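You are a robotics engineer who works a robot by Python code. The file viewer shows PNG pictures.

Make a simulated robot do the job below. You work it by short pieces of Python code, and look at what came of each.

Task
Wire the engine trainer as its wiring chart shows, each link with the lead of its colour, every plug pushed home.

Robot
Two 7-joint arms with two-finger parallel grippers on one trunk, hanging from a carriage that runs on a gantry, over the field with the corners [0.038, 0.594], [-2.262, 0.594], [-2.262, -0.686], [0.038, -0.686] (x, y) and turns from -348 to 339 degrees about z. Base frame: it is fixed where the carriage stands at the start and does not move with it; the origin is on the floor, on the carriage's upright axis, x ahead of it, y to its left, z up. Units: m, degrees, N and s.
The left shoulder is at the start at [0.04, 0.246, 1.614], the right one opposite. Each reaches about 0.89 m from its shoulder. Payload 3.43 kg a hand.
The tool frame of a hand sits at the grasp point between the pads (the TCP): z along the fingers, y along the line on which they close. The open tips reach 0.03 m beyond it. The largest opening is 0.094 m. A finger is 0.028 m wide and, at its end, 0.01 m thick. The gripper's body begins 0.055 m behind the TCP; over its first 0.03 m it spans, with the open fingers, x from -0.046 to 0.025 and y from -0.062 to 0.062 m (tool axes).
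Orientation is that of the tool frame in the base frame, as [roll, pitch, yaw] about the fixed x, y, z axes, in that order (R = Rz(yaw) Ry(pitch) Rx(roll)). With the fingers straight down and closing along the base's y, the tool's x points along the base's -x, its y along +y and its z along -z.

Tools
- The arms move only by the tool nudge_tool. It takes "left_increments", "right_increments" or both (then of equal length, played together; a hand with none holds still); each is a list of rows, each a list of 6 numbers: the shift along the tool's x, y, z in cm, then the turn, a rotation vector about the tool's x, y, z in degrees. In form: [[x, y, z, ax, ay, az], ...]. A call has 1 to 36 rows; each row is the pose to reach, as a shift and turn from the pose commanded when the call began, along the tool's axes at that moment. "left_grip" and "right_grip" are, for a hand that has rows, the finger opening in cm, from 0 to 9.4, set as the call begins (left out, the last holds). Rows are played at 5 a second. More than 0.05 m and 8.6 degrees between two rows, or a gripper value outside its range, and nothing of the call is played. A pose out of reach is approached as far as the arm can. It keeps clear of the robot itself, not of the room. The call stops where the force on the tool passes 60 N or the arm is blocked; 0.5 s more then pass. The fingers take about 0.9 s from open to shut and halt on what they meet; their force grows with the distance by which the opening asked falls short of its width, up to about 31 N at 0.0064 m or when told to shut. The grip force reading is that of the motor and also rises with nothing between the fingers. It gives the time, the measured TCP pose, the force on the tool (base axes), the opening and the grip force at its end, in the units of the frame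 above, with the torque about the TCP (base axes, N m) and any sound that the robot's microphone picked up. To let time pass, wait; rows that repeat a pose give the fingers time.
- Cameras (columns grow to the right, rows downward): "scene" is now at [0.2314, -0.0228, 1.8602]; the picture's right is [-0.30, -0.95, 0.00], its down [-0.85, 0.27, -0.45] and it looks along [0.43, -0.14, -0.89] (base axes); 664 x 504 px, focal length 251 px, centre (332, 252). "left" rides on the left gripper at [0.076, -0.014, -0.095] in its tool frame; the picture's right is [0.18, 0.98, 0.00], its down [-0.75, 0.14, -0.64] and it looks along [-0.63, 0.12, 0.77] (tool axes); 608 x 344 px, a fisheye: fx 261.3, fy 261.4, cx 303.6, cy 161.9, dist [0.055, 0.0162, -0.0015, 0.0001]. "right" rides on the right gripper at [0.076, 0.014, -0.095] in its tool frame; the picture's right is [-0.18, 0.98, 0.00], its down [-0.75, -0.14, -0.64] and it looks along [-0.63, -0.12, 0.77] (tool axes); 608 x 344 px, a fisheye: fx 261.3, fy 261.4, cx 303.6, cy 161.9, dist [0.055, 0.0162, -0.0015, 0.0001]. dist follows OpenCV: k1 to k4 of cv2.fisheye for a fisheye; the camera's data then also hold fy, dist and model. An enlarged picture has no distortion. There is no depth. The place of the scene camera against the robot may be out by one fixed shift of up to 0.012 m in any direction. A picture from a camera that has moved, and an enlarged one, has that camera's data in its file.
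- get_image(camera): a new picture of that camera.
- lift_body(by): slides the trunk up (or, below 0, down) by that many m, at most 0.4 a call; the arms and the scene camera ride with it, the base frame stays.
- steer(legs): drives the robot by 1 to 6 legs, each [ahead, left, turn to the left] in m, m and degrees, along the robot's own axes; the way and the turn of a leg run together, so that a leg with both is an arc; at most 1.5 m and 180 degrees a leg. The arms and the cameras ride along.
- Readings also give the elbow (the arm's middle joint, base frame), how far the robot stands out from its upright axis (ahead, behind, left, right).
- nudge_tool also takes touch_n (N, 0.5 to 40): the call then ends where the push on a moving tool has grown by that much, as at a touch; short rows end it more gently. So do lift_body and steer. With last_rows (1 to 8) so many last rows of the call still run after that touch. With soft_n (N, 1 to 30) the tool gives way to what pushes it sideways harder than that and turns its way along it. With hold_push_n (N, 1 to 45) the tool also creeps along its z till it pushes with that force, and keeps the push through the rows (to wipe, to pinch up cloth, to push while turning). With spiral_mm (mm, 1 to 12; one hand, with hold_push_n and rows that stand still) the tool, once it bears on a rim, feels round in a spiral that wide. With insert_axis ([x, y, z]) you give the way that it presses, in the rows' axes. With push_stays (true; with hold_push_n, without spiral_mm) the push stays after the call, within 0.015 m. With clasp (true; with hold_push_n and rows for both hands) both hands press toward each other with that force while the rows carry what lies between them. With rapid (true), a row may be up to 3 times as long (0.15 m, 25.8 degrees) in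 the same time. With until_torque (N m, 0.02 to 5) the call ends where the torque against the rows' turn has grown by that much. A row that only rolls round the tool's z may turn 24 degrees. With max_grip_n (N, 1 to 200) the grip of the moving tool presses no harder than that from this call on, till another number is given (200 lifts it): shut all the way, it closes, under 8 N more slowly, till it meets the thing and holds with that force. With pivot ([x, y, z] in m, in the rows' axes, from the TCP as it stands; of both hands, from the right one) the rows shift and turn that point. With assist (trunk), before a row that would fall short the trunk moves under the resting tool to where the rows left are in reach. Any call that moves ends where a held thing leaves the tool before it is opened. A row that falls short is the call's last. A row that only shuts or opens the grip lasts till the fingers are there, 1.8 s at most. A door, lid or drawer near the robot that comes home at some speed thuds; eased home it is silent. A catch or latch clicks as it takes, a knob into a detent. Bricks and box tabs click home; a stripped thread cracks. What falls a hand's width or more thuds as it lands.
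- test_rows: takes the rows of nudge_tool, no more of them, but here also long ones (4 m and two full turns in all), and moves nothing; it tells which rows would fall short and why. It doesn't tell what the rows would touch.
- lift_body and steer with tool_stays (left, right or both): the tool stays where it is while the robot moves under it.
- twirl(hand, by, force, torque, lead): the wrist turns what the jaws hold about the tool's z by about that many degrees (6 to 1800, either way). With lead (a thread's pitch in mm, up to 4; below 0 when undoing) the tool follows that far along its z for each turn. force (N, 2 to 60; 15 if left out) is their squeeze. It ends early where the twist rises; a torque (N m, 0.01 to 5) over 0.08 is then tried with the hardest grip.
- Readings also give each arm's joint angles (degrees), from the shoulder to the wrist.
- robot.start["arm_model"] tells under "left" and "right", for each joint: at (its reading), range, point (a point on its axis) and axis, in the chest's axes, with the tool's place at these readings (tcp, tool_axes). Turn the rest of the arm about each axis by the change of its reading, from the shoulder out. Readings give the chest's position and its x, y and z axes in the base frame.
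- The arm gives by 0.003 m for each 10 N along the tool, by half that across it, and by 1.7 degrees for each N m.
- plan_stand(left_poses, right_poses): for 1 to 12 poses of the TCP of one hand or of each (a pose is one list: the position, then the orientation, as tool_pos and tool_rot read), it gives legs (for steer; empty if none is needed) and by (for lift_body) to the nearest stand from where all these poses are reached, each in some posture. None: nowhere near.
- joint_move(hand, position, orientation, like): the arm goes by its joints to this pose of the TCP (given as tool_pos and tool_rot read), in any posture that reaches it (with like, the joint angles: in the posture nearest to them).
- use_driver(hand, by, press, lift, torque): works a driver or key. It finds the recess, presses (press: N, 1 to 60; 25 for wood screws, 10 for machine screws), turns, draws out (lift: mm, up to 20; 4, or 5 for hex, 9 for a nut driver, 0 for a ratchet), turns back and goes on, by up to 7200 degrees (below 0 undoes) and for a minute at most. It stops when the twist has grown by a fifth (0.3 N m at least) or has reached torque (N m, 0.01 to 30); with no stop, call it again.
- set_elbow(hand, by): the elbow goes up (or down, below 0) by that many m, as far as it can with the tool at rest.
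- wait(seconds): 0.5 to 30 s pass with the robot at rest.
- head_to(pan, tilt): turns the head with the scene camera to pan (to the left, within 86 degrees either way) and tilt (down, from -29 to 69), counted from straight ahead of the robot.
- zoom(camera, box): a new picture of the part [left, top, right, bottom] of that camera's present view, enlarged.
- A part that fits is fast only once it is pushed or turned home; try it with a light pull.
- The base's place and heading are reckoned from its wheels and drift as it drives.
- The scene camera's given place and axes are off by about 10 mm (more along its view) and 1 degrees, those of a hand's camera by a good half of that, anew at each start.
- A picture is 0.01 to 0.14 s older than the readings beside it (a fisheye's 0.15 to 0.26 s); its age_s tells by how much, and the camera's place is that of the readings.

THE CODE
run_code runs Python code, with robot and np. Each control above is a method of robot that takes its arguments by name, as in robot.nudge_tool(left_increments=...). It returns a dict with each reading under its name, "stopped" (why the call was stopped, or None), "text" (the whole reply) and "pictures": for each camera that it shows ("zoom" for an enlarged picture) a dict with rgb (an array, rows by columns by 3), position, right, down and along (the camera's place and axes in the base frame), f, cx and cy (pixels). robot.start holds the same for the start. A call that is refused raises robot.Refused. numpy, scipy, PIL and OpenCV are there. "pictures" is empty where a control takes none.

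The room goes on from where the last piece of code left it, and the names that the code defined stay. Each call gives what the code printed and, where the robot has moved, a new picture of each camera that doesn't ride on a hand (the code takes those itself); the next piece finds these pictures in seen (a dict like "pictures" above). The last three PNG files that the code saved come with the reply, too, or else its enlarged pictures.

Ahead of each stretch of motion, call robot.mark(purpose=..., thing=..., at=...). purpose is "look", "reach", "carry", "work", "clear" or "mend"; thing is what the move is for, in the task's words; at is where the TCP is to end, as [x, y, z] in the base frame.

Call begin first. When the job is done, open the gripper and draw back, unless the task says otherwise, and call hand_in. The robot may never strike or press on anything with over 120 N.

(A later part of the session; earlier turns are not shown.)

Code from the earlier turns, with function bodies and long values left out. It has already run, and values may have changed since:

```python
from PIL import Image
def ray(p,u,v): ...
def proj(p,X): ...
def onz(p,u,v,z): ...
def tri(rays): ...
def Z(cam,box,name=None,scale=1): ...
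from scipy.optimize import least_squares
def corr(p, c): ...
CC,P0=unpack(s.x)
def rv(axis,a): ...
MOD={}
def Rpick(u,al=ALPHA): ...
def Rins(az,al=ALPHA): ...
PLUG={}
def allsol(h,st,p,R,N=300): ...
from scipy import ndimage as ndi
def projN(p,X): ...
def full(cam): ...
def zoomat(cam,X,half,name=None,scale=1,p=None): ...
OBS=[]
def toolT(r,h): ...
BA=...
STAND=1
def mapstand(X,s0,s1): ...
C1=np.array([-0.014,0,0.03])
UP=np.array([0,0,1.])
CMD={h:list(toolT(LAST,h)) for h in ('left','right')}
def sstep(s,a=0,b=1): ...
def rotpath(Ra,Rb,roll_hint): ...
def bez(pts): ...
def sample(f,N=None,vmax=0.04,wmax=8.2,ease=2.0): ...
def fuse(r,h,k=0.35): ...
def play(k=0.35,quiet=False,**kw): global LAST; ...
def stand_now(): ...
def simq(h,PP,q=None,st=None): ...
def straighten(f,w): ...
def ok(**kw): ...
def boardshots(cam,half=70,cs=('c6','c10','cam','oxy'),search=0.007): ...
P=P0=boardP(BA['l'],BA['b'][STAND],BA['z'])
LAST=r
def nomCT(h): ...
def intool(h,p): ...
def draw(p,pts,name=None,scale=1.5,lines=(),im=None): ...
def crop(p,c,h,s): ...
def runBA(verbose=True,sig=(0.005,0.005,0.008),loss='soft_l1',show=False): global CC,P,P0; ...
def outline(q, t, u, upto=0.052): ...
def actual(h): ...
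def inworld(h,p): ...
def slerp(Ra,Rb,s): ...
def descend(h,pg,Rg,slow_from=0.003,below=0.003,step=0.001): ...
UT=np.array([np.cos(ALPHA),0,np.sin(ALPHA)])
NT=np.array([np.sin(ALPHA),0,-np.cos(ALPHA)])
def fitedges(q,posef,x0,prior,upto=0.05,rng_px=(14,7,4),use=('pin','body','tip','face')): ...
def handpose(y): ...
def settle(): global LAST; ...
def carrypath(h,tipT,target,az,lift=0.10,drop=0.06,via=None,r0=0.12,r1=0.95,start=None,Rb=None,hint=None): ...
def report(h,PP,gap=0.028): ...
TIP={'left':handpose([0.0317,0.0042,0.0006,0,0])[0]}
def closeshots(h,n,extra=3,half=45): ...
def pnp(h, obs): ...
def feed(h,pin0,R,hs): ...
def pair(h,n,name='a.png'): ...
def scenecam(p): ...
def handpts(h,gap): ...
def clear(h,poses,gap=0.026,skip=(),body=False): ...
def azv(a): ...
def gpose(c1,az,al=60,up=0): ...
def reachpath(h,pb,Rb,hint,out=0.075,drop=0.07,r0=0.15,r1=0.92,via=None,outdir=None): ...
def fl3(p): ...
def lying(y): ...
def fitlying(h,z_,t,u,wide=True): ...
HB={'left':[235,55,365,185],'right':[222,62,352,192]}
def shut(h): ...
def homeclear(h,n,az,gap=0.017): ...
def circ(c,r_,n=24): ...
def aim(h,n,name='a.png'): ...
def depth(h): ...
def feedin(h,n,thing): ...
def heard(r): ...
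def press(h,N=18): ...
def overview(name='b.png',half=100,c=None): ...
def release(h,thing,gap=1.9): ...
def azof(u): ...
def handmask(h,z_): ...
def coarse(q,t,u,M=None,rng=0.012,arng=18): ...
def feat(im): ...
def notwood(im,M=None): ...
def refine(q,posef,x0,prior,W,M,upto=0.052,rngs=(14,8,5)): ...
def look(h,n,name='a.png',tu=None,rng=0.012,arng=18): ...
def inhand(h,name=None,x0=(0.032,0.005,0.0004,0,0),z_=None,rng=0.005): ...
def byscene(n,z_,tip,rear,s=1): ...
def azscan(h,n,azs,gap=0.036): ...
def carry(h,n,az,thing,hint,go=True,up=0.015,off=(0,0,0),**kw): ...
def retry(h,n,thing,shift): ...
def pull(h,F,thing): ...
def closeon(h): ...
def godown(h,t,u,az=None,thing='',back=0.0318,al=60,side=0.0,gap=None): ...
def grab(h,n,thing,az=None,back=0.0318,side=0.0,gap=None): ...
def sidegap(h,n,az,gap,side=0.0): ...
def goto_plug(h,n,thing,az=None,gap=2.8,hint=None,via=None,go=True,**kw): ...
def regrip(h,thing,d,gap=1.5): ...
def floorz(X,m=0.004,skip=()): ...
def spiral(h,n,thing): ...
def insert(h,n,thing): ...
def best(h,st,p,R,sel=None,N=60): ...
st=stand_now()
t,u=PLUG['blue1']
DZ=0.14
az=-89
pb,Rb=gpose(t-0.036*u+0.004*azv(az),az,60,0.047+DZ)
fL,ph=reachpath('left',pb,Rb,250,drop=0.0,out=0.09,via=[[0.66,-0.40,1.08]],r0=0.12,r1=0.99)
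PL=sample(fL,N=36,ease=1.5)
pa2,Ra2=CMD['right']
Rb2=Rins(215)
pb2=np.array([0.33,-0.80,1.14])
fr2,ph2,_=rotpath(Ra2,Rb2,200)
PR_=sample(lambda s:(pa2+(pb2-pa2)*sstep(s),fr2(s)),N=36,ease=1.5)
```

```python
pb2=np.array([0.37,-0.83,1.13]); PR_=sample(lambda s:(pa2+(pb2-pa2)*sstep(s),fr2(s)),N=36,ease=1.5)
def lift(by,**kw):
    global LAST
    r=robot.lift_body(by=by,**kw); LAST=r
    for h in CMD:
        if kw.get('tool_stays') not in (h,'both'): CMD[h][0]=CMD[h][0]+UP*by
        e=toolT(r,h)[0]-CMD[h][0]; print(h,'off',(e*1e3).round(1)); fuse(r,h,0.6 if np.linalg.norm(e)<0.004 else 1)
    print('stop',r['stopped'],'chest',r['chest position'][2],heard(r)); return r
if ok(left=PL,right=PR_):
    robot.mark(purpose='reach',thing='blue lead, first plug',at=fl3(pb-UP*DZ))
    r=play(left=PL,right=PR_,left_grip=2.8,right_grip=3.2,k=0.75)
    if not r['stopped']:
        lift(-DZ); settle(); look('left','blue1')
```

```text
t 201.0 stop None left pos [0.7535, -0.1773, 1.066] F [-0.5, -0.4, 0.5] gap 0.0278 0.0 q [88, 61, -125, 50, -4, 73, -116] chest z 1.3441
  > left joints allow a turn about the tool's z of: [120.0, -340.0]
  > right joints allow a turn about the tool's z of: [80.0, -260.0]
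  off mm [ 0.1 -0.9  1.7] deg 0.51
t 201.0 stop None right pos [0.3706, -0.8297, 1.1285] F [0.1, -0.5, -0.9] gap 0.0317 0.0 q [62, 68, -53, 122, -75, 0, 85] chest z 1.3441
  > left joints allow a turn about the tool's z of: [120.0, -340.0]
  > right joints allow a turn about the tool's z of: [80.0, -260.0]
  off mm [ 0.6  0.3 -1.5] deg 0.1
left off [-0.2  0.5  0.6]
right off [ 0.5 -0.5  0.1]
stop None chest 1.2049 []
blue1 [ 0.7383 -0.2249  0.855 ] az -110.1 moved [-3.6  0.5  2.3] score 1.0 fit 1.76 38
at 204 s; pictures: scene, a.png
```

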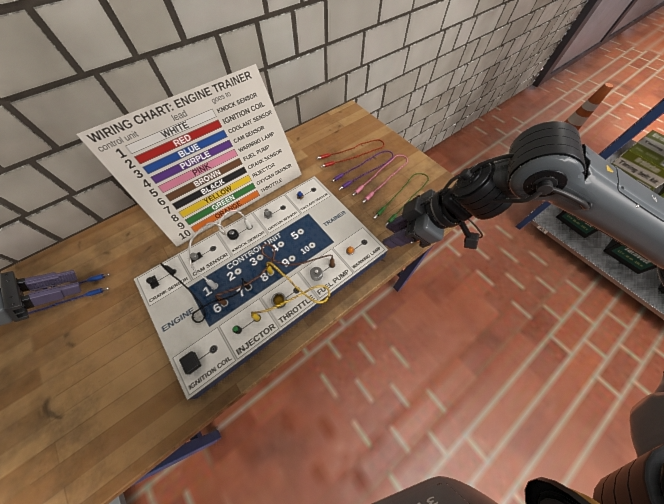

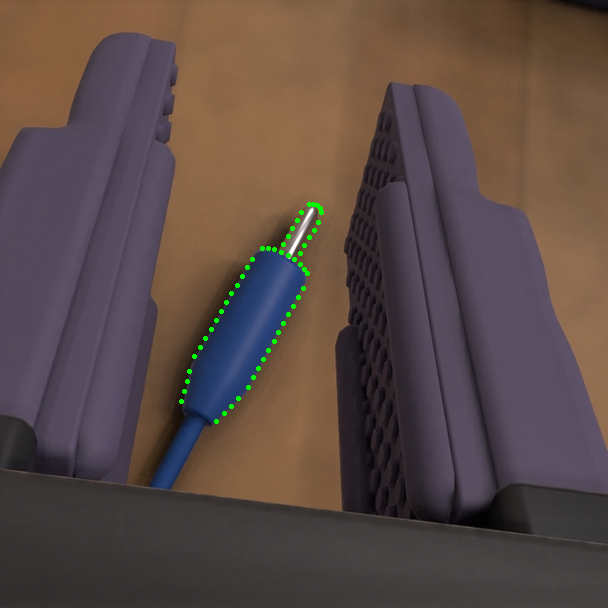

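```python
g=grab('left','blue1','blue lead, first plug',az=-89,back=0.032,gap=2.6); print(g)
st=stand_now(); stH=st[:3]+(st[3]+0.16,)
pa,Ra=CMD['left']; pa1=pa+UP*0.16
HANG=np.array([0.455,-0.69,1.44])
for uaz in (-89,-110):
    Rb=Rpick(azv(uaz)); B=bez([pa1,pa1+UP*0.36+np.array([-0.05,0,0]),np.array([0.62,-0.22,1.46]),np.array([0.52,-0.5,1.45]),HANG])
    PP=sample(lambda s:(B(s),slerp(Ra,Rb,sstep(s))),vmax=0.032,ease=5); Q=simq('left',PP,st=stH); print(len(PP)); print(Q[::5].round(),Q[-1].round())
print(np.array([p for p,R in PP])[::3].round(2).tolist())
```

```text
body clear 14
corner z 0.8504 touched True [0.8, 0.2, 1.3]
gap 0.0099 31.2
in hand [34.6  4.5  0.2] score 1.32
True
33
[[  78.   58. -119.   43.    3.   74. -114.    0.]
 [ 107.   67. -138.   63.   -6.   70. -114.    0.]
 [ 140.   72. -145.   78.  -39.   66. -123.    0.]
 [ 154.   75. -136.   96.  -46.   55. -107.    0.]
 [ 149.   68. -125.  112.  -32.   41.  -81.    0.]
 [ 142.   50. -117.  116.  -21.   25.  -63.    0.]
 [ 137.   31. -112.  109.  -18.   14.  -54.    0.]] [ 136.   29. -111.  108.  -18.   14.  -53.    0.]
33
[[  78.   58. -119.   43.    3.   74. -114.    0.]
 [ 107.   67. -138.   63.   -6.   70. -114.    0.]
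 [ 139.   70. -145.   76.  -39.   69. -126.    0.]
 [ 150.   69. -137.   90.  -46.   66. -115.    0.]
 [ 141.   64. -120.  103.  -32.   57.  -92.    0.]
 [ 132.   48. -110.  105.  -20.   45.  -78.    0.]
 [ 126.   31. -106.   99.  -16.   36.  -71.    0.]] [ 126.   29. -105.   98.  -16.   35.  -71.    0.]
[[0.75, -0.17, 1.04], [0.74, -0.18, 1.09], [0.73, -0.18, 1.17], [0.7, -0.19, 1.26], [0.67, -0.22, 1.34], [0.63, -0.28, 1.4], [0.59, -0.36, 1.43], [0.55, -0.44, 1.44], [0.51, -0.53, 1.45], [0.48, -0.62, 1.44], [0.46, -0.68, 1.44]]
at 209 s; pictures: scene, b.png
```

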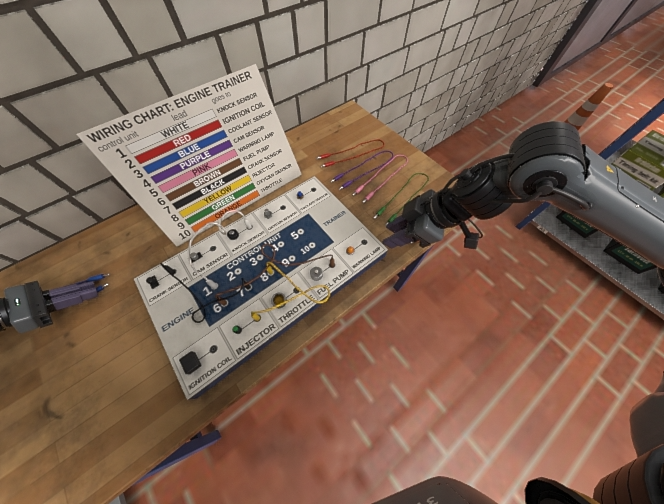

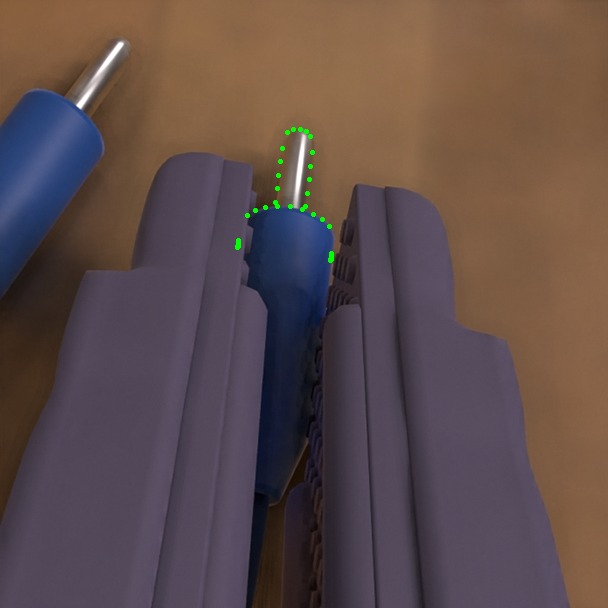

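```python
HANG=np.array([0.455,-0.69,1.47])
robot.mark(purpose='carry',thing='blue lead, lifted so that its other plug hangs',at=fl3(HANG))
lift(0.16)
pa,Ra=CMD['left']; Rb=Rpick(azv(-100)); B=bez([pa,pa+UP*0.36+np.array([-0.05,0,0]),np.array([0.64,-0.16,1.52]),np.array([0.52,-0.45,1.49]),HANG])
PP=sample(lambda s:(B(s),slerp(Ra,Rb,sstep(s))),vmax=0.035,ease=6.5); print(np.array([p for p,R in PP])[::3].round(2).tolist())
if report('left',PP,0.012):
    r=play(left=PP)
    LAST=robot.wait(seconds=2.0)
    zH=zoomat('scene',HANG+np.array([0,0.0,-0.42]),60,'a.png',1.5); Image.fromarray(full('right')['rgb']).save('b.png')
```

```text
left off [ 0.6 -0.5 -0.8]
right off [-1.4  0.3 -0.7]
stop None chest 1.3663 []
[[0.75, -0.17, 1.04], [0.75, -0.17, 1.08], [0.73, -0.18, 1.17], [0.71, -0.18, 1.27], [0.68, -0.2, 1.36], [0.63, -0.26, 1.44], [0.58, -0.34, 1.47], [0.54, -0.43, 1.48], [0.5, -0.53, 1.48], [0.47, -0.63, 1.48], [0.46, -0.68, 1.47]]
33 (np.float64(0.0347), np.float64(0.84)) clear [163, 171, 184, 203, 227, 256, 290, 324, 358, 391, 425, 457, 488, 517, 542, 562, 538, 549, 557, 563, 545, 527, 542, 527, 532, 528, 544, 527, 533, 535, 509, 509, 514]
[[ 144.   69. -145.   75.  -46.   70. -128.    0.]
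 [ 142.   60. -113.  107.  -30.   47.  -78.    0.]
 [ 131.   30. -105.  101.  -20.   27.  -62.    0.]] maxerr 0.0
in reach True
t 218.4 stop None left pos [0.4516, -0.6909, 1.4688] F [-0.6, 0.3, -0.2] gap 0.0099 30.6 q [122, 30, -92, 100, -32, 24, -69] chest z 1.3662
  > left joints allow a turn about the tool's z of: [130.0, -260.0]
  off mm [-3.4 -0.9 -1.2] deg 0.54
at 223 s; pictures: scene, a.png, b.png
```

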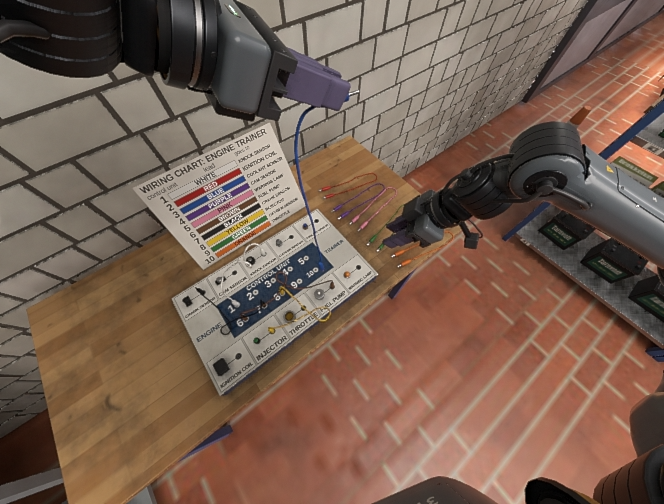

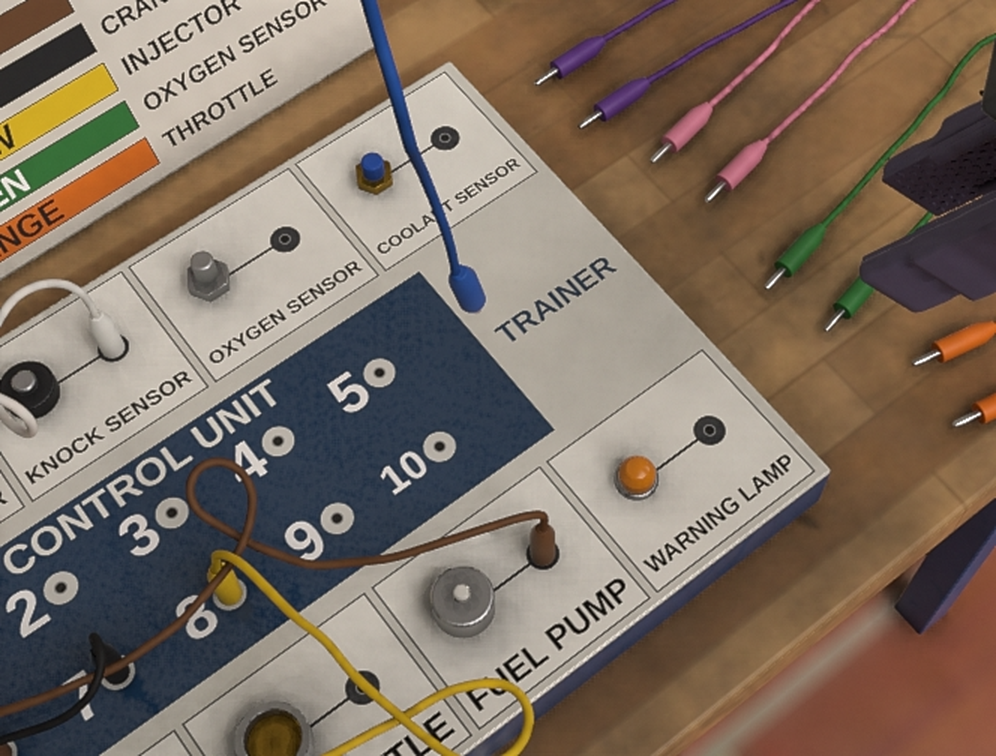

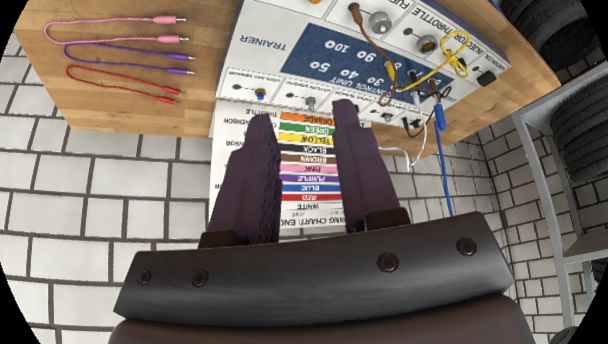

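```python
def blob(p,col):
    a=p['rgb'].astype(float)+4; R_,G_,B_=a[...,0],a[...,1],a[...,2]
    m={'blue':(B_>1.45*G_)&(B_>2.2*R_)&(B_>55),'red':(R_>2.6*G_)&(R_>2.6*B_)&(R_>60)}[col]
    return m
def tipblob(p,col,k=9):
    m=ndi.binary_opening(blob(p,col),np.ones((k,k))); lab,n=ndi.label(m)
    if n==0: return None
    i=np.argmax(ndi.sum(m,lab,range(1,n+1)))+1; v,u=ndi.center_of_mass(lab==i); return u+0.5,v+0.5
for i in range(7):
    LAST=robot.wait(seconds=0.5)
    a=Z('scene',[295,235,345,285]); b=Z('right',[405,80,475,150]); ua,ub=tipblob(a,'blue',21),tipblob(b,'blue',25)
    if ua and ub:
        X,e=tri([ray(corr(a,CC['scene']),*ua),ray(corr(b,CC['right']),*ub)]); print(LAST['clock'],X.round(4),np.round(e,4))
im=Image.new('RGB',(1272,608)); im.paste(Image.fromarray(b['rgb']),(0,0)); im.paste(Image.fromarray(a['rgb']),(608,0)); im.save('a.png')
```

```text
226.4 [ 0.4651 -0.6276  1.0531] [0.0133 0.0133]
at 237 s; pictures: scene, a.png
```

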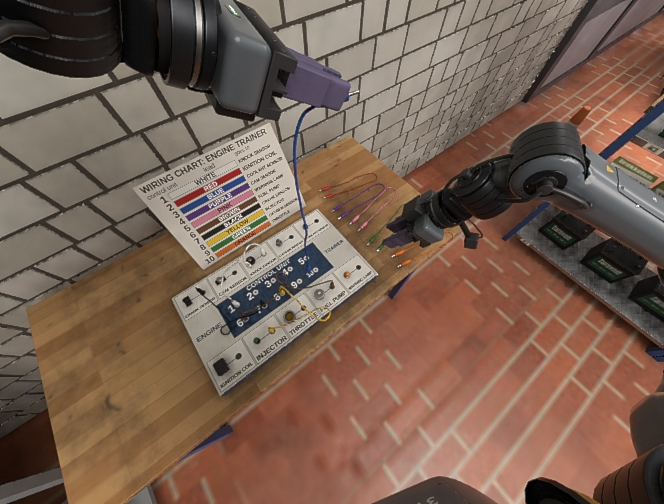

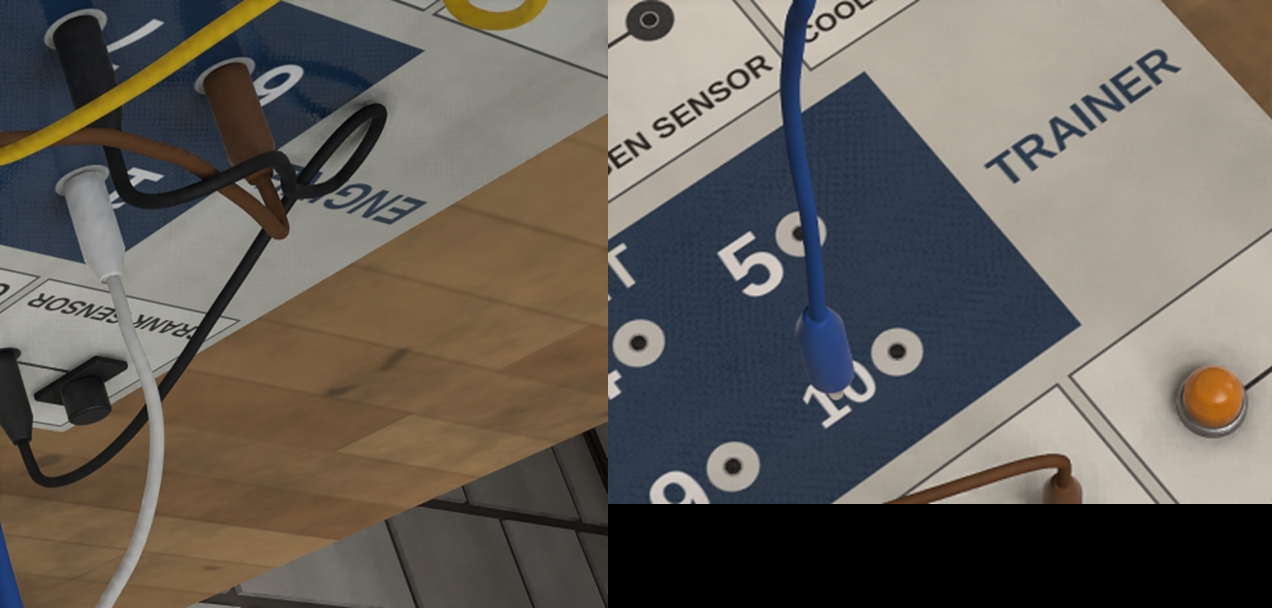

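```python
def swing(n=6,box=[270,200,370,300],col='blue',k=11):
    out=[]
    for i in range(n):
        r=robot.wait(seconds=0.5); a=Z('scene',box); uv=tipblob(a,col,k)
        if uv: out.append(np.r_[r['clock'],onz(corr(a,CC['scene']),*uv,1.04)[:2]])
    out=np.array(out); print(out.round(4).tolist()); print('range mm',(np.ptp(out[:,1:],axis=0)*1e3).round(1)); return a
LAST=robot.wait(seconds=30); a=swing(); Image.fromarray(a['rgb']).save('a.png')
```

```text
[[267.6, 0.4626, -0.6458], [268.2, 0.4626, -0.6457], [268.7, 0.4625, -0.6457], [269.2, 0.4623, -0.6456], [269.7, 0.4627, -0.6458], [270.2, 0.4628, -0.6459]]
range mm [0.5 0.3]
at 270 s; pictures: scene, a.png
```

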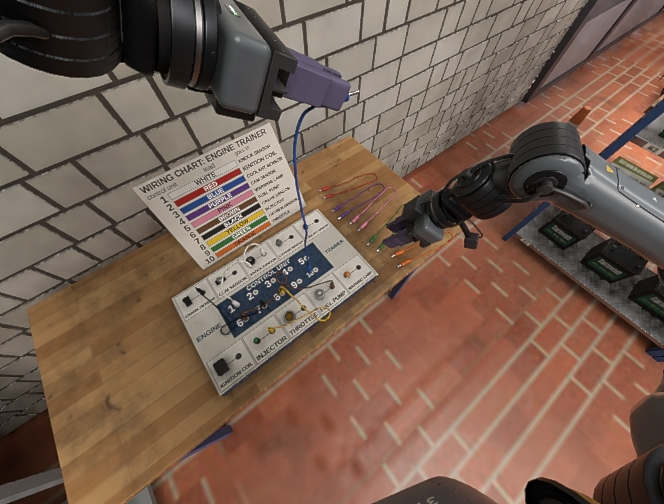

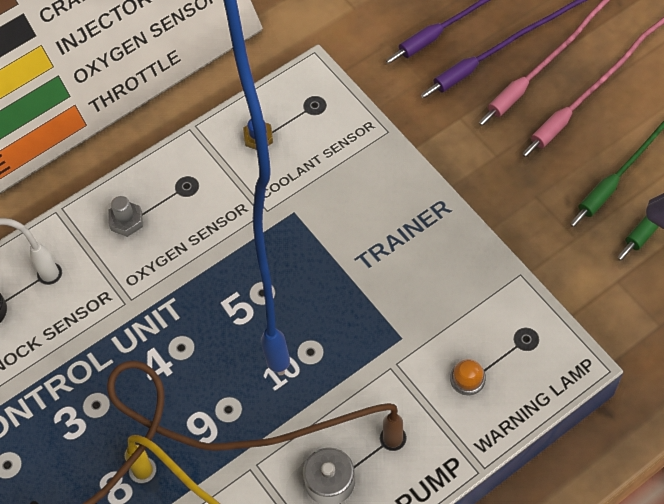

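```python
guess=np.array([0.4626,-0.6458,1.04])
a=zoomat('scene',guess,18); b=zoomat('right',guess,32)
boardshots('right',45,cs=('c10','warn','cool','c5','oxy','thr')); boardshots('scene',55); runBA()
im=Image.new('RGB',(1272,608)); im.paste(Image.fromarray(b['rgb']),(0,0)); im.paste(Image.fromarray(a['rgb']),(608,0)); im.save('a.png')
```

```text
right {'c3': [0.4, -0.8], 'c4': [0.2, -0.9], 'c5': [0.1, -0.7], 'c9': [0.4, -0.7], 'c10': [0.3, -0.5], 'cool': [-0.7, -0.6], 'oxy': [-0.6, -0.9], 'thr': [0.7, -0.8]}
scene {'cam': [-0.2, 0.4], 'c2': [-0.1, 0.5], 'c3': [-0.1, 0.5], 'c4': [-0.1, 0.4], 'c8': [-0.2, 0.5], 'c9': [-0.1, 0.4], 'ign': [-0.1, 0.6], 'thr': [-0.2, 0.5], 'oxy': [-0.3, 0.5], 'cool': [-0.3, 0.5], 'c10': [-0.1, 0.6], 'warn': [-0.2, 0.5], 'c1': [-0.1, 0.5]}
n 209 rms 0.49 z 0.8892 +- 0.0005 corner [13.5  0.9 29.9]
scene [ 1.6  9.  -7.4] [ 0.86 -0.12 -0.21] sd [0.8 0.9 0.6]
left [4.4 5.9 9.1] [ 0.01 -0.01 -0.21] sd [0.2 0.4 0.4]
right [ 0.3 -3.2  5.2] [-0.08 -0.4   1.03] sd [0.2 0.4 0.5]
{0: ([0.5602, -0.566], -0.04), 1: ([0.5601, -0.5658], 0.01)}
at 270 s; pictures: a.png
```

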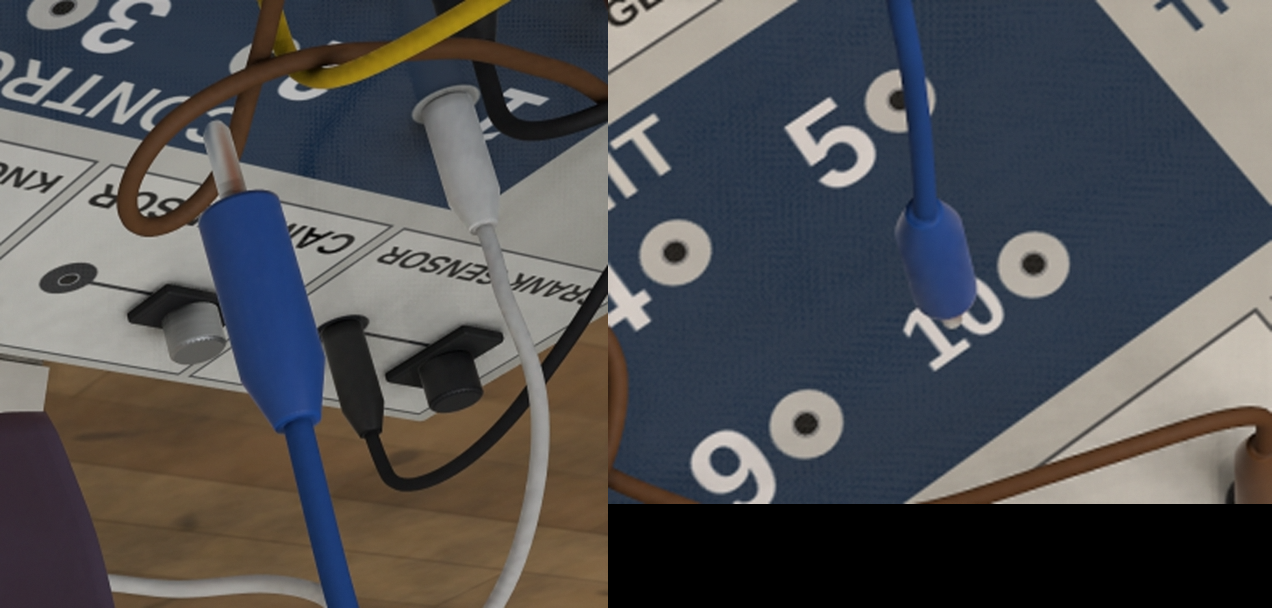

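```python
def sockfix(cam,z_,which=None):
    # camera pose corrected by the sockets seen in a picture from the same pose
    q=corr(z_,CC[cam]); ob=[(corr(p,CC[cam]),n,uv) for c,s_,p,n,uv in OBS if c==cam and s_==STAND and np.linalg.norm(p['position']-z_['position'])<0.0005]
    if len(ob)<3: print('no fix for',cam); return q
    res=lambda c: np.r_[np.concatenate([(proj(corr(o,c),P[n])-uv)*min(1,900/o['f'])/0.3 for o,n,uv in ob]),c[:3]/0.0008,c[3:]/0.002]
    c=least_squares(res,np.zeros(6),x_scale=1e-3,loss='soft_l1').x; return corr(q,c)
def freepose(y):
    u=np.array([y[3],y[4],-1.]); return np.array(y[:3]),u/np.linalg.norm(u)
def colmap(im,col):
    a=ndi.gaussian_filter(im.astype(float),(0.8,0.8,0))+6; R_,G_,B_=a[...,0],a[...,1],a[...,2]
    return {'blue':(B_-np.maximum(R_,G_))/60,'red':(R_-np.maximum(B_,G_))/90}[col]
def fitviews(views,posef,x0,prior,col,rngs=(10,6,4),upto=0.052):
    x=np.array(x0,float); x0=x.copy(); Ws=[colmap(q['rgb'],col) for q,M in views]
    for R_ in rngs:
        T=[]
        for (q,M),W in zip(views,Ws):
            X,Nn,lab=outline(q,*posef(x),upto); uv=projN(q,X); n2=projN(q,X+Nn*1e-4)-uv; n2/=np.linalg.norm(n2,axis=1)[:,None]
            o=np.arange(-R_,R_+0.01,0.5); U=uv[:,None]+n2[:,None]*o[None,:,None]-0.5
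            pr=ndi.map_coordinates(W,[U[...,1],U[...,0]],order=1,mode='nearest'); g=-ndi.gaussian_filter1d(pr,1.5,axis=1,order=1,mode='nearest'); k=g.argmax(1)
            w=np.isin(lab,('body','face'))*np.clip(g.max(1)/0.03,0,1)+(lab=='taper')*0.3
            if M is not None: w=w*(ndi.map_coordinates(M.astype(float),[U[...,1],U[...,0]],order=0,mode='nearest').mean(1)<0.2)
            T.append((q,uv+n2*o[k][:,None],n2,w))
        def res(y): return np.r_[np.concatenate([w*((projN(q,outline(q,*posef(y),upto)[0])-tgt)*n2).sum(1) for q,tgt,n2,w in T]),(y-x0)/prior]
        s_=least_squares(res,x,loss='soft_l1',f_scale=1.0,x_scale=prior); x=s_.x
    return x,float(np.median(np.abs(s_.fun[np.abs(s_.fun)>1e-9])))
def show2(views,t,u,name='a.png'):
    im=Image.new('RGB',(sum(q['rgb'].shape[1] for q,M in views),608)); x_=0
    for q,M in views: im.paste(draw(q,outline(q,t,u)[0],scale=1),(x_,0)); x_+=q['rgb'].shape[1]
    im.save(name)
qa,qb=sockfix('scene',a),sockfix('right',b)
t_,e1=tri([ray(qb,215,121),ray(qa,345,325)]); r_,e2=tri([ray(qb,299,424),ray(qa,317,212)]); u_=(t_-r_)/np.linalg.norm(t_-r_); print(t_,r_,e1,e2,np.linalg.norm(t_-r_),u_)
V=[(qb,None),(qa,None)]
x,e=fitviews(V,freepose,np.r_[t_,u_[:2]/-u_[2]],np.array([0.003]*3+[0.1]*2),'blue'); tB,uB=freepose(x); print(tB,uB,np.degrees(np.arccos(-uB[2])),e)
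show2(V,tB,uB)
```

```text
[ 0.46317113 -0.64615862  1.00456871] [ 0.46333184 -0.6452964   1.05683201] [np.float64(0.00010480522246414517), np.float64(0.00010480522246409716)] [np.float64(0.00016108093575832033), np.float64(0.00016108093575839863)] 0.05227066376909537 [-0.00307465 -0.01649536 -0.99985921]
[ 0.46350783 -0.64616926  1.00490587] [-0.00270419 -0.01456815 -0.99989022] 0.8489826440440136 0.48286518366628783
at 270 s; pictures: a.png
```

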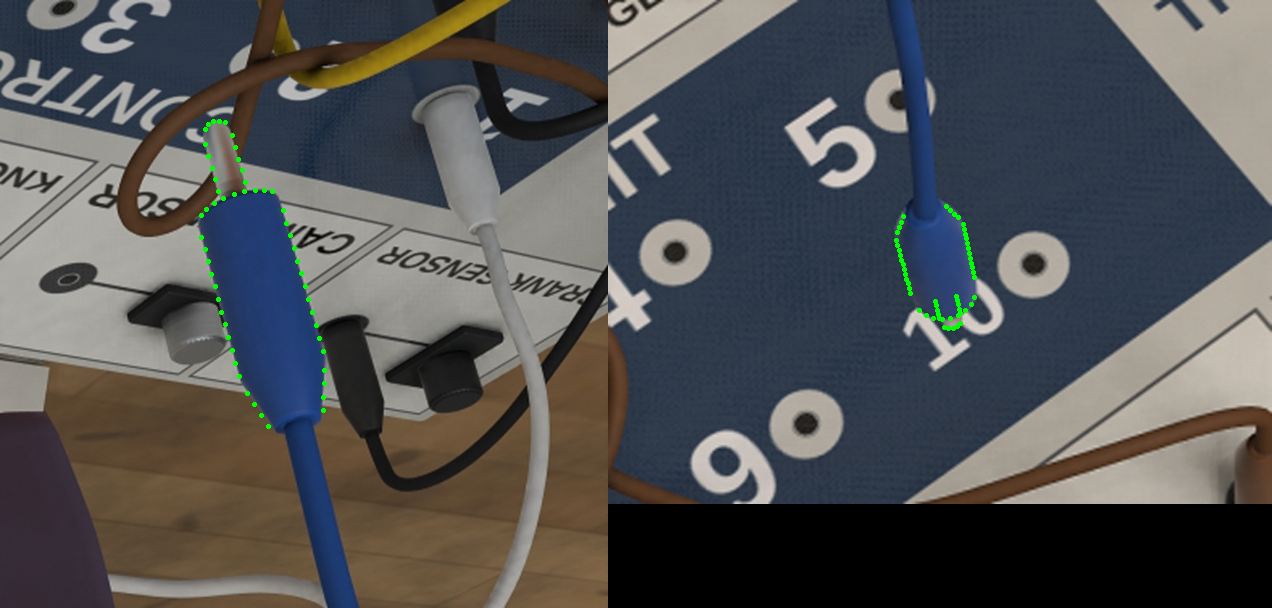

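```python
def catchpose(tB,az,h_=0.006,back=0.033,short=0.0):
    R=Rins(az); return tB-R@handpose([back,h_,0,0,0])[0]+azv(az)*short,R
pa,Ra=CMD['right']; pb,Rb=catchpose(tB,215,short=0.028); B=bez([pa,pb+azv(215)*0.05+UP*0.01,pb])
PP=sample(lambda s:(B(s),slerp(Ra,Rb,s)),vmax=0.028,ease=3)
if report('right',PP,0.032):
    robot.mark(purpose='reach',thing='blue lead, hanging plug',at=fl3(pb))
    r=play(right=PP,k=0.5); settle()
    a=zoomat('scene',tB+UP*0.03,22); b=Z('right',[215,80,375,240]); boardshots('scene',55); boardshots('right',45,cs=('c4','knock','cam','c2','oxy','cool'))
    V=[(sockfix('right',b),handmask('right',b)),(sockfix('scene',a),None)]
    x,e=fitviews(V,freepose,np.r_[tB,uB[:2]/-uB[2]],np.array([0.003]*3+[0.03]*2),'blue'); t2,u2=freepose(x); print((t2-tB).round(4),u2,e); show2(V,t2,u2)
```

```text
10 (np.float64(0.0275), np.float64(0.02)) clear [224, 216, 204, 190, 172, 162, 118, 102, 91, 90]
[[ 59.  61. -57. 125. -72. -10.  90.   0.]
 [ 57.  49. -62. 123. -72. -21.  94.   0.]
 [ 58.  43. -65. 118. -71. -25.  95.   0.]] maxerr 0.0
in reach True
t 272.5 stop None right pos [0.4232, -0.6747, 1.0577] F [0.0, -0.2, 0.2] gap 0.0317 0.1 q [57, 42, -64, 118, -72, -25, 94] chest z 1.3662
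  > right joints allow a turn about the tool's z of: [80.0, -270.0]
  off mm [-0.1 -0.4  0.8] deg 0.14
scene {'cam': [-0.2, 0.3], 'c2': [-0.1, 0.4], 'c3': [-0.1, 0.4], 'c4': [-0.1, 0.3], 'c8': [-0.2, 0.4], 'c9': [-0.1, 0.3], 'ign': [-0.1, 0.4], 'thr': [-0.2, 0.4], 'oxy': [-0.2, 0.4], 'cool': [-0.2, 0.4], 'c10': [-0.1, 0.5], 'c1': [-0.1, 0.4]}
right {'c4': [2.3, 0.3], 'c9': [2.2, 0.3], 'c3': [2.4, 0.6], 'oxy': [2.4, 0.2], 'c5': [2.3, 0.3], 'cool': [2.3, -0.1]}
[-0.0002 -0.0002  0.0003] [-0.00564956 -0.02019927 -0.99978001] 0.4731818632105046
at 273 s; pictures: scene, a.png
```

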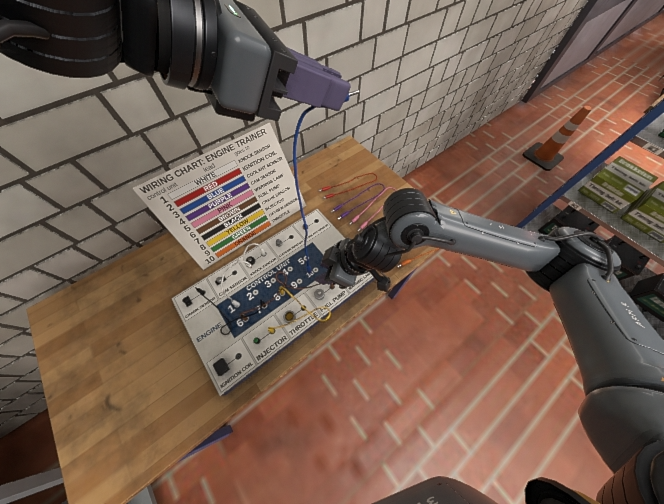

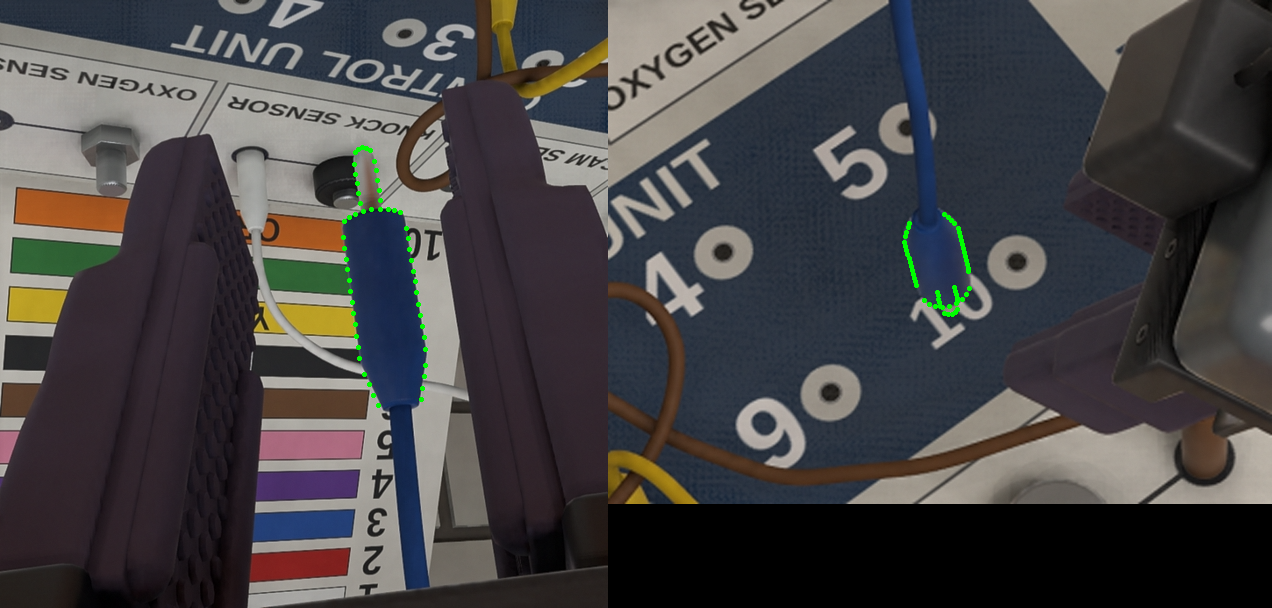

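```python
def totool(h,qw,z_,X,vec=False):
    qt=intool(h,z_); Aw=np.array([qw['right'],qw['down'],qw['along']]); At=np.array([qt['right'],qt['down'],qt['along']])
    return At.T@Aw@X if vec else qt['position']+At.T@Aw@(X-qw['position'])
Xt=totool('right',V[0][0],b,t2); ut=totool('right',V[0][0],b,u2,True); dT=Xt-handpose([0.033,0.006,0,0,0])[0]; p0,R0=CMD['right']; print((R0@dT).round(4),ut.round(3),UT.round(3))
p1=p0+R0@dT
robot.mark(purpose='reach',thing='blue lead, hanging plug',at=fl3(p1))
r=play(right=[(p0+(p1-p0)*s,R0) for s in (0.25,0.6,0.88,1)],k=0.3,quiet=True)
r=play(right=[tuple(CMD['right'])]*3,right_grip=0,k=0.3)
a=zoomat('scene',tB+UP*0.03,22); b=Z('right',HB['right']); boardshots('right',45,cs=('c4','knock','cam','c2','oxy','cool'))
V=[(sockfix('right',b),handmask('right',b)),(sockfix('scene',a),None)]; show2(V,t2,u2)
```

```text
[ 0.0233  0.0173 -0.0009] [ 0.516 -0.013  0.857] [0.5   0.    0.866]
t 275.3 stop None right pos [0.4476, -0.6578, 1.0559] F [0.2, 0.7, -0.8] gap 0.01 31.8 q [60, 38, -66, 113, -71, -26, 94] chest z 1.3654
  > left_mean force: [0.09, -0.23, -0.2]
  > right_mean force: [-0.13, 0.35, 0.01]
  > right joints allow a turn about the tool's z of: [80.0, -280.0]
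  off mm [ 0.7 -0.4 -0.3] deg 0.05
right {'c4': [1.2, 0.8], 'c9': [1.1, 0.9], 'c3': [1.4, 1.2], 'oxy': [1.0, 0.7], 'c5': [1.0, 0.8], 'cool': [0.5, 0.6]}
no fix for scene
at 275 s; pictures: scene, a.png
```

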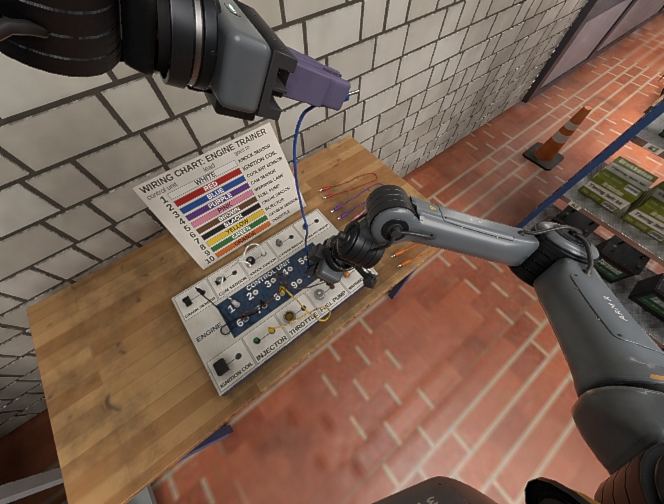

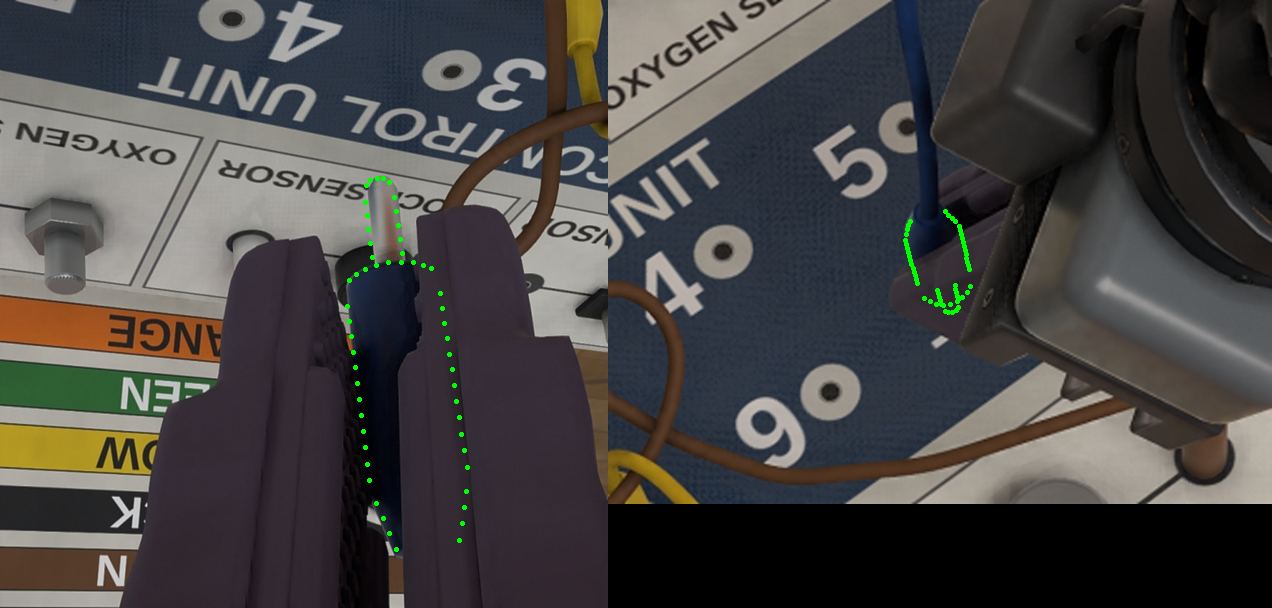

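```python
Xt=totool('right',V[0][0],b,t2)-C1; print('right in hand',(Xt@UT).round(4),(Xt@NT).round(4),Xt[1].round(4))
inhand('right','b.png',x0=(Xt@UT,Xt@NT,0,0,0),z_=b,rng=0.002)
def drive(x,y,hd):
    global LAST,STAND,P,P0
    x0,y0,h0,_=stand_now(); th=np.radians(hd-h0); v=rv([0,0,1],-np.radians(h0)-th/2)@np.array([x-x0,y-y0,0])/np.sinc(th/2/np.pi)
    r=robot.steer(legs=[[float(v[0]),float(v[1]),float(hd-h0)]]); LAST=r; print(r['stopped'],r['robot x, y, heading'],heard(r))
    settle()
    for h in CMD: CMD[h]=list(toolT(LAST,h))
    BA['b'][STAND+1]=BA['b'][STAND].copy(); STAND+=1
robot.mark(purpose='carry',thing='blue lead, both plugs',at=[0.48,-0.57,1.056])
drive(0.033,-0.670,20)
print(CMD['left'][0],CMD['right'][0],LAST['left_finger_gap'],LAST['right_finger_gap'])
boardshots('scene',55,search=0.02); boardshots('right',45,cs=('c4','knock','cam','c2','oxy','ign'),search=0.02); runBA(); ov=overview('a.png',100,[0.55,-0.6,0.88])
```

```text
right in hand 0.0314 0.0067 -0.0
in hand [31.5  6.7  0.2] score 1.36
None [0.0332, -0.6641, 21.1] []
[ 0.5169 -0.5756  1.4679] [ 0.4919 -0.5535  1.0558] 0.0099 0.01
scene {'cam': [3.2, -2.2], 'c9': [3.2, -2.2], 'ign': [3.2, -2.1], 'thr': [3.1, -2.3], 'cool': [3.1, -2.2], 'c10': [3.1, -2.0], 'warn': [3.1, -2.1]}
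right {'cam': [-0.2, 0.8], 'c2': [-0.1, 0.8], 'ign': [-0.4, 1.1]}
n 243 rms 0.49 z 0.8894 +- 0.0004 corner [13.6  0.9 29.8]
scene [ 1.2  9.1 -7.7] [ 0.85 -0.13 -0.23] sd [0.7 0.8 0.6]
left [4.4 5.9 8.9] [ 0.02 -0.   -0.21] sd [0.2 0.4 0.3]
right [ 0.3 -3.2  4.9] [-0.08 -0.4   0.99] sd [0.2 0.4 0.4]
{0: ([0.5601, -0.5658], -0.03), 1: ([0.5603, -0.5657], 0.01), 2: ([0.5611, -0.5661], 0.06)}
at 278 s; pictures: scene, b.png, a.png
```

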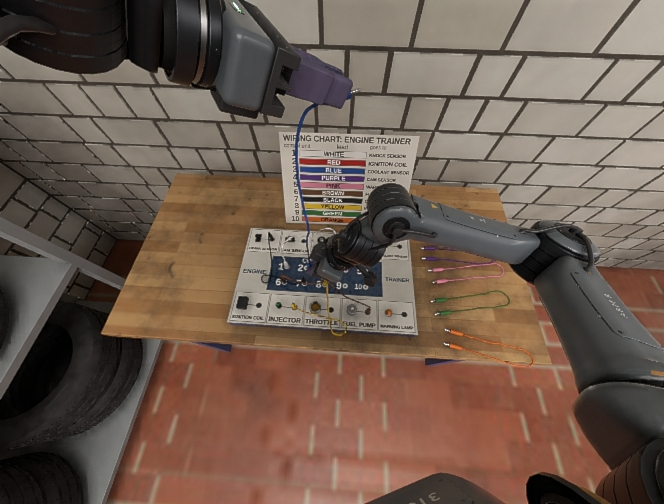

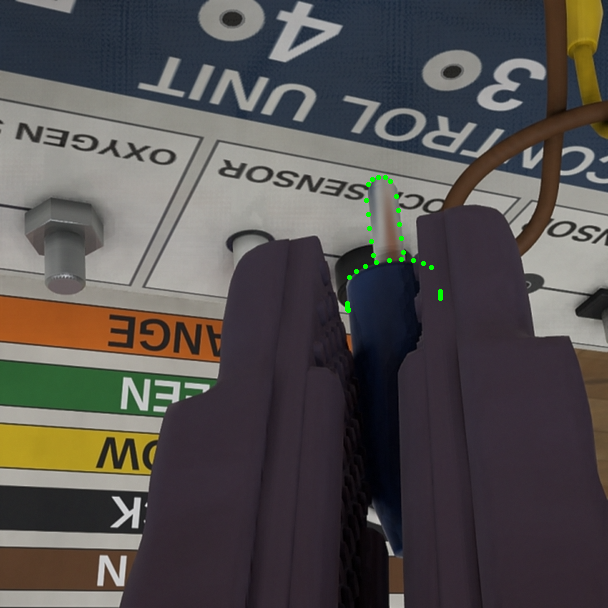

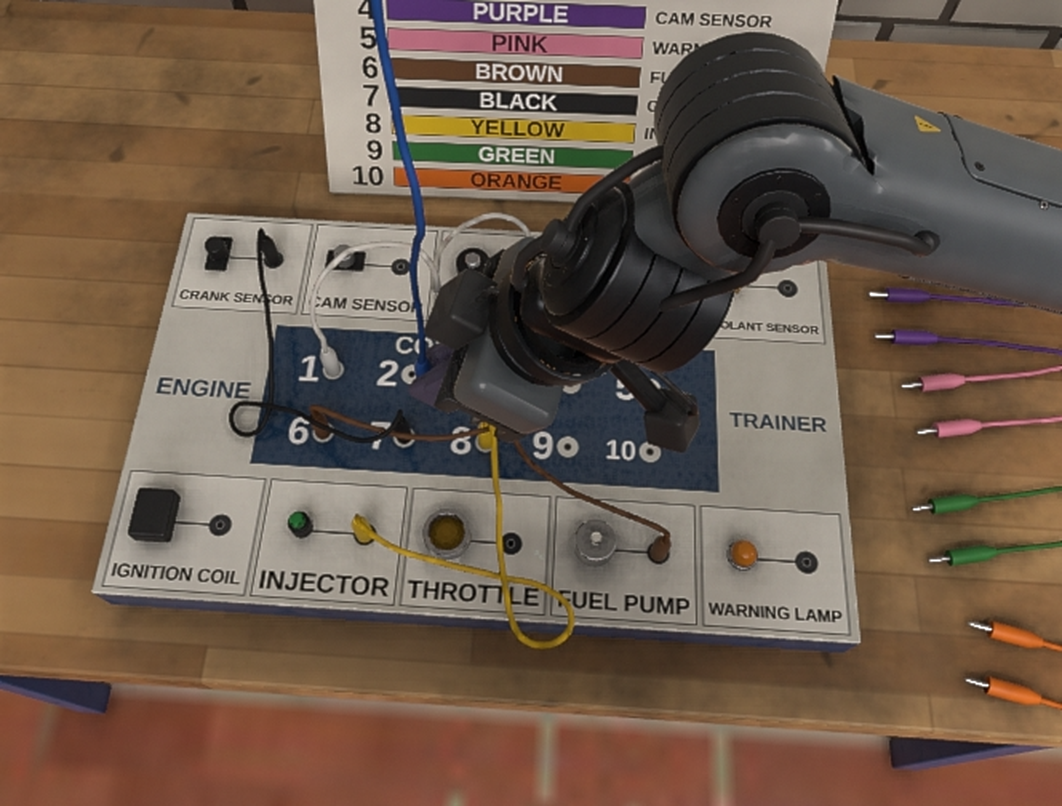

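```python
for n in list(PLUG):
    if n[:-1] in('red','purple','pink','green','orange'): PLUG[n]=(mapstand(PLUG[n][0],1,2),PLUG[n][1])
print([(az,float(homeclear('left','c3',az)[0])) for az in (80,90,100,110,120)])
fL,ph=carrypath('left',TIP['left'],P['c3']+UP*0.015,100,lift=-0.12,drop=0.2,hint=-160,r0=0.05,r1=0.8); print(ph)
PL=sample(fL,vmax=0.03,ease=3); N=len(PL)
pa2,Ra2=CMD['right']; Rb2=Rins(265); tw=np.array([0.63,-0.84,1.02]); pb2=tw-Rb2@TIP['right']
PR_=[(pa2+(pb2-pa2)*s,slerp(Ra2,Rb2,s)) for s in sstep(np.arange(1,N+1)/N,0.1,0.75)]
rear=lambda h,x: x[0]+x[1]@(TIP[h]-0.052*UT)
print([round(float(np.linalg.norm(rear('left',x)-rear('right',y))),2) for x,y in zip(PL,PR_)])
from scipy.spatial import cKDTree
def handsgap(PL,PR_): return [int(1e3*cKDTree(handpts('left',0.012)@x[1].T+x[0]).query(handpts('right',0.012)@y[1].T+y[0])[0].min()) for x,y in zip(PL,PR_)]
print(handsgap(PL,PR_)); report('left',PL,0.012); report('right',PR_,0.012); print(ok(left=PL,right=PR_))
```

```text
[(80, 22.2), (90, 20.9), (100, 20.1), (110, 17.7), (120, 14.0)]
-164.48187427999014
[0.39, 0.37, 0.35, 0.33, 0.32, 0.3, 0.29, 0.27, 0.26, 0.25, 0.25, 0.25, 0.25, 0.25, 0.26, 0.26, 0.27, 0.28, 0.28, 0.28, 0.28, 0.28, 0.28, 0.28, 0.28, 0.29, 0.3, 0.3, 0.31]
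[186, 172, 154, 136, 120, 106, 96, 93, 96, 106, 121, 141, 160, 176, 190, 203, 217, 230, 243, 254, 263, 261, 261, 263, 267, 274, 279, 280, 280]
29 (np.float64(0.0292), np.float64(7.99)) clear [516, 502, 483, 464, 448, 427, 413, 400, 387, 363, 351, 338, 326, 313, 300, 287, 273, 259, 251, 241, 220, 195, 167, 138, 109, 79, 55, 41, 36]
[[ 109.   27.  -91.  100.  -43.   21.  -20.    0.]
 [  94.   16.  -91.   84.  -59.   19.   39.    0.]
 [  77.    7. -100.   63.  -52.   15.   46.    0.]] maxerr 0.0
in reach True
29 (np.float64(0.0267), np.float64(0.64)) clear [97, 97, 97, 88, 89, 89, 97, 136, 137, 138, 139, 140, 141, 143, 144, 145, 146, 147, 147, 155, 162, 162, 162, 162, 162, 162, 162, 162, 162]
[[ 56.  54. -61. 116. -68. -14.  81.   0.]
 [ 55.  75. -58.  99. -67.  12.  48.   0.]
 [ 55.  75. -58.  98. -68.  12.  47.   0.]] maxerr 0.0
in reach True
True
at 278 s; pictures: scene
```

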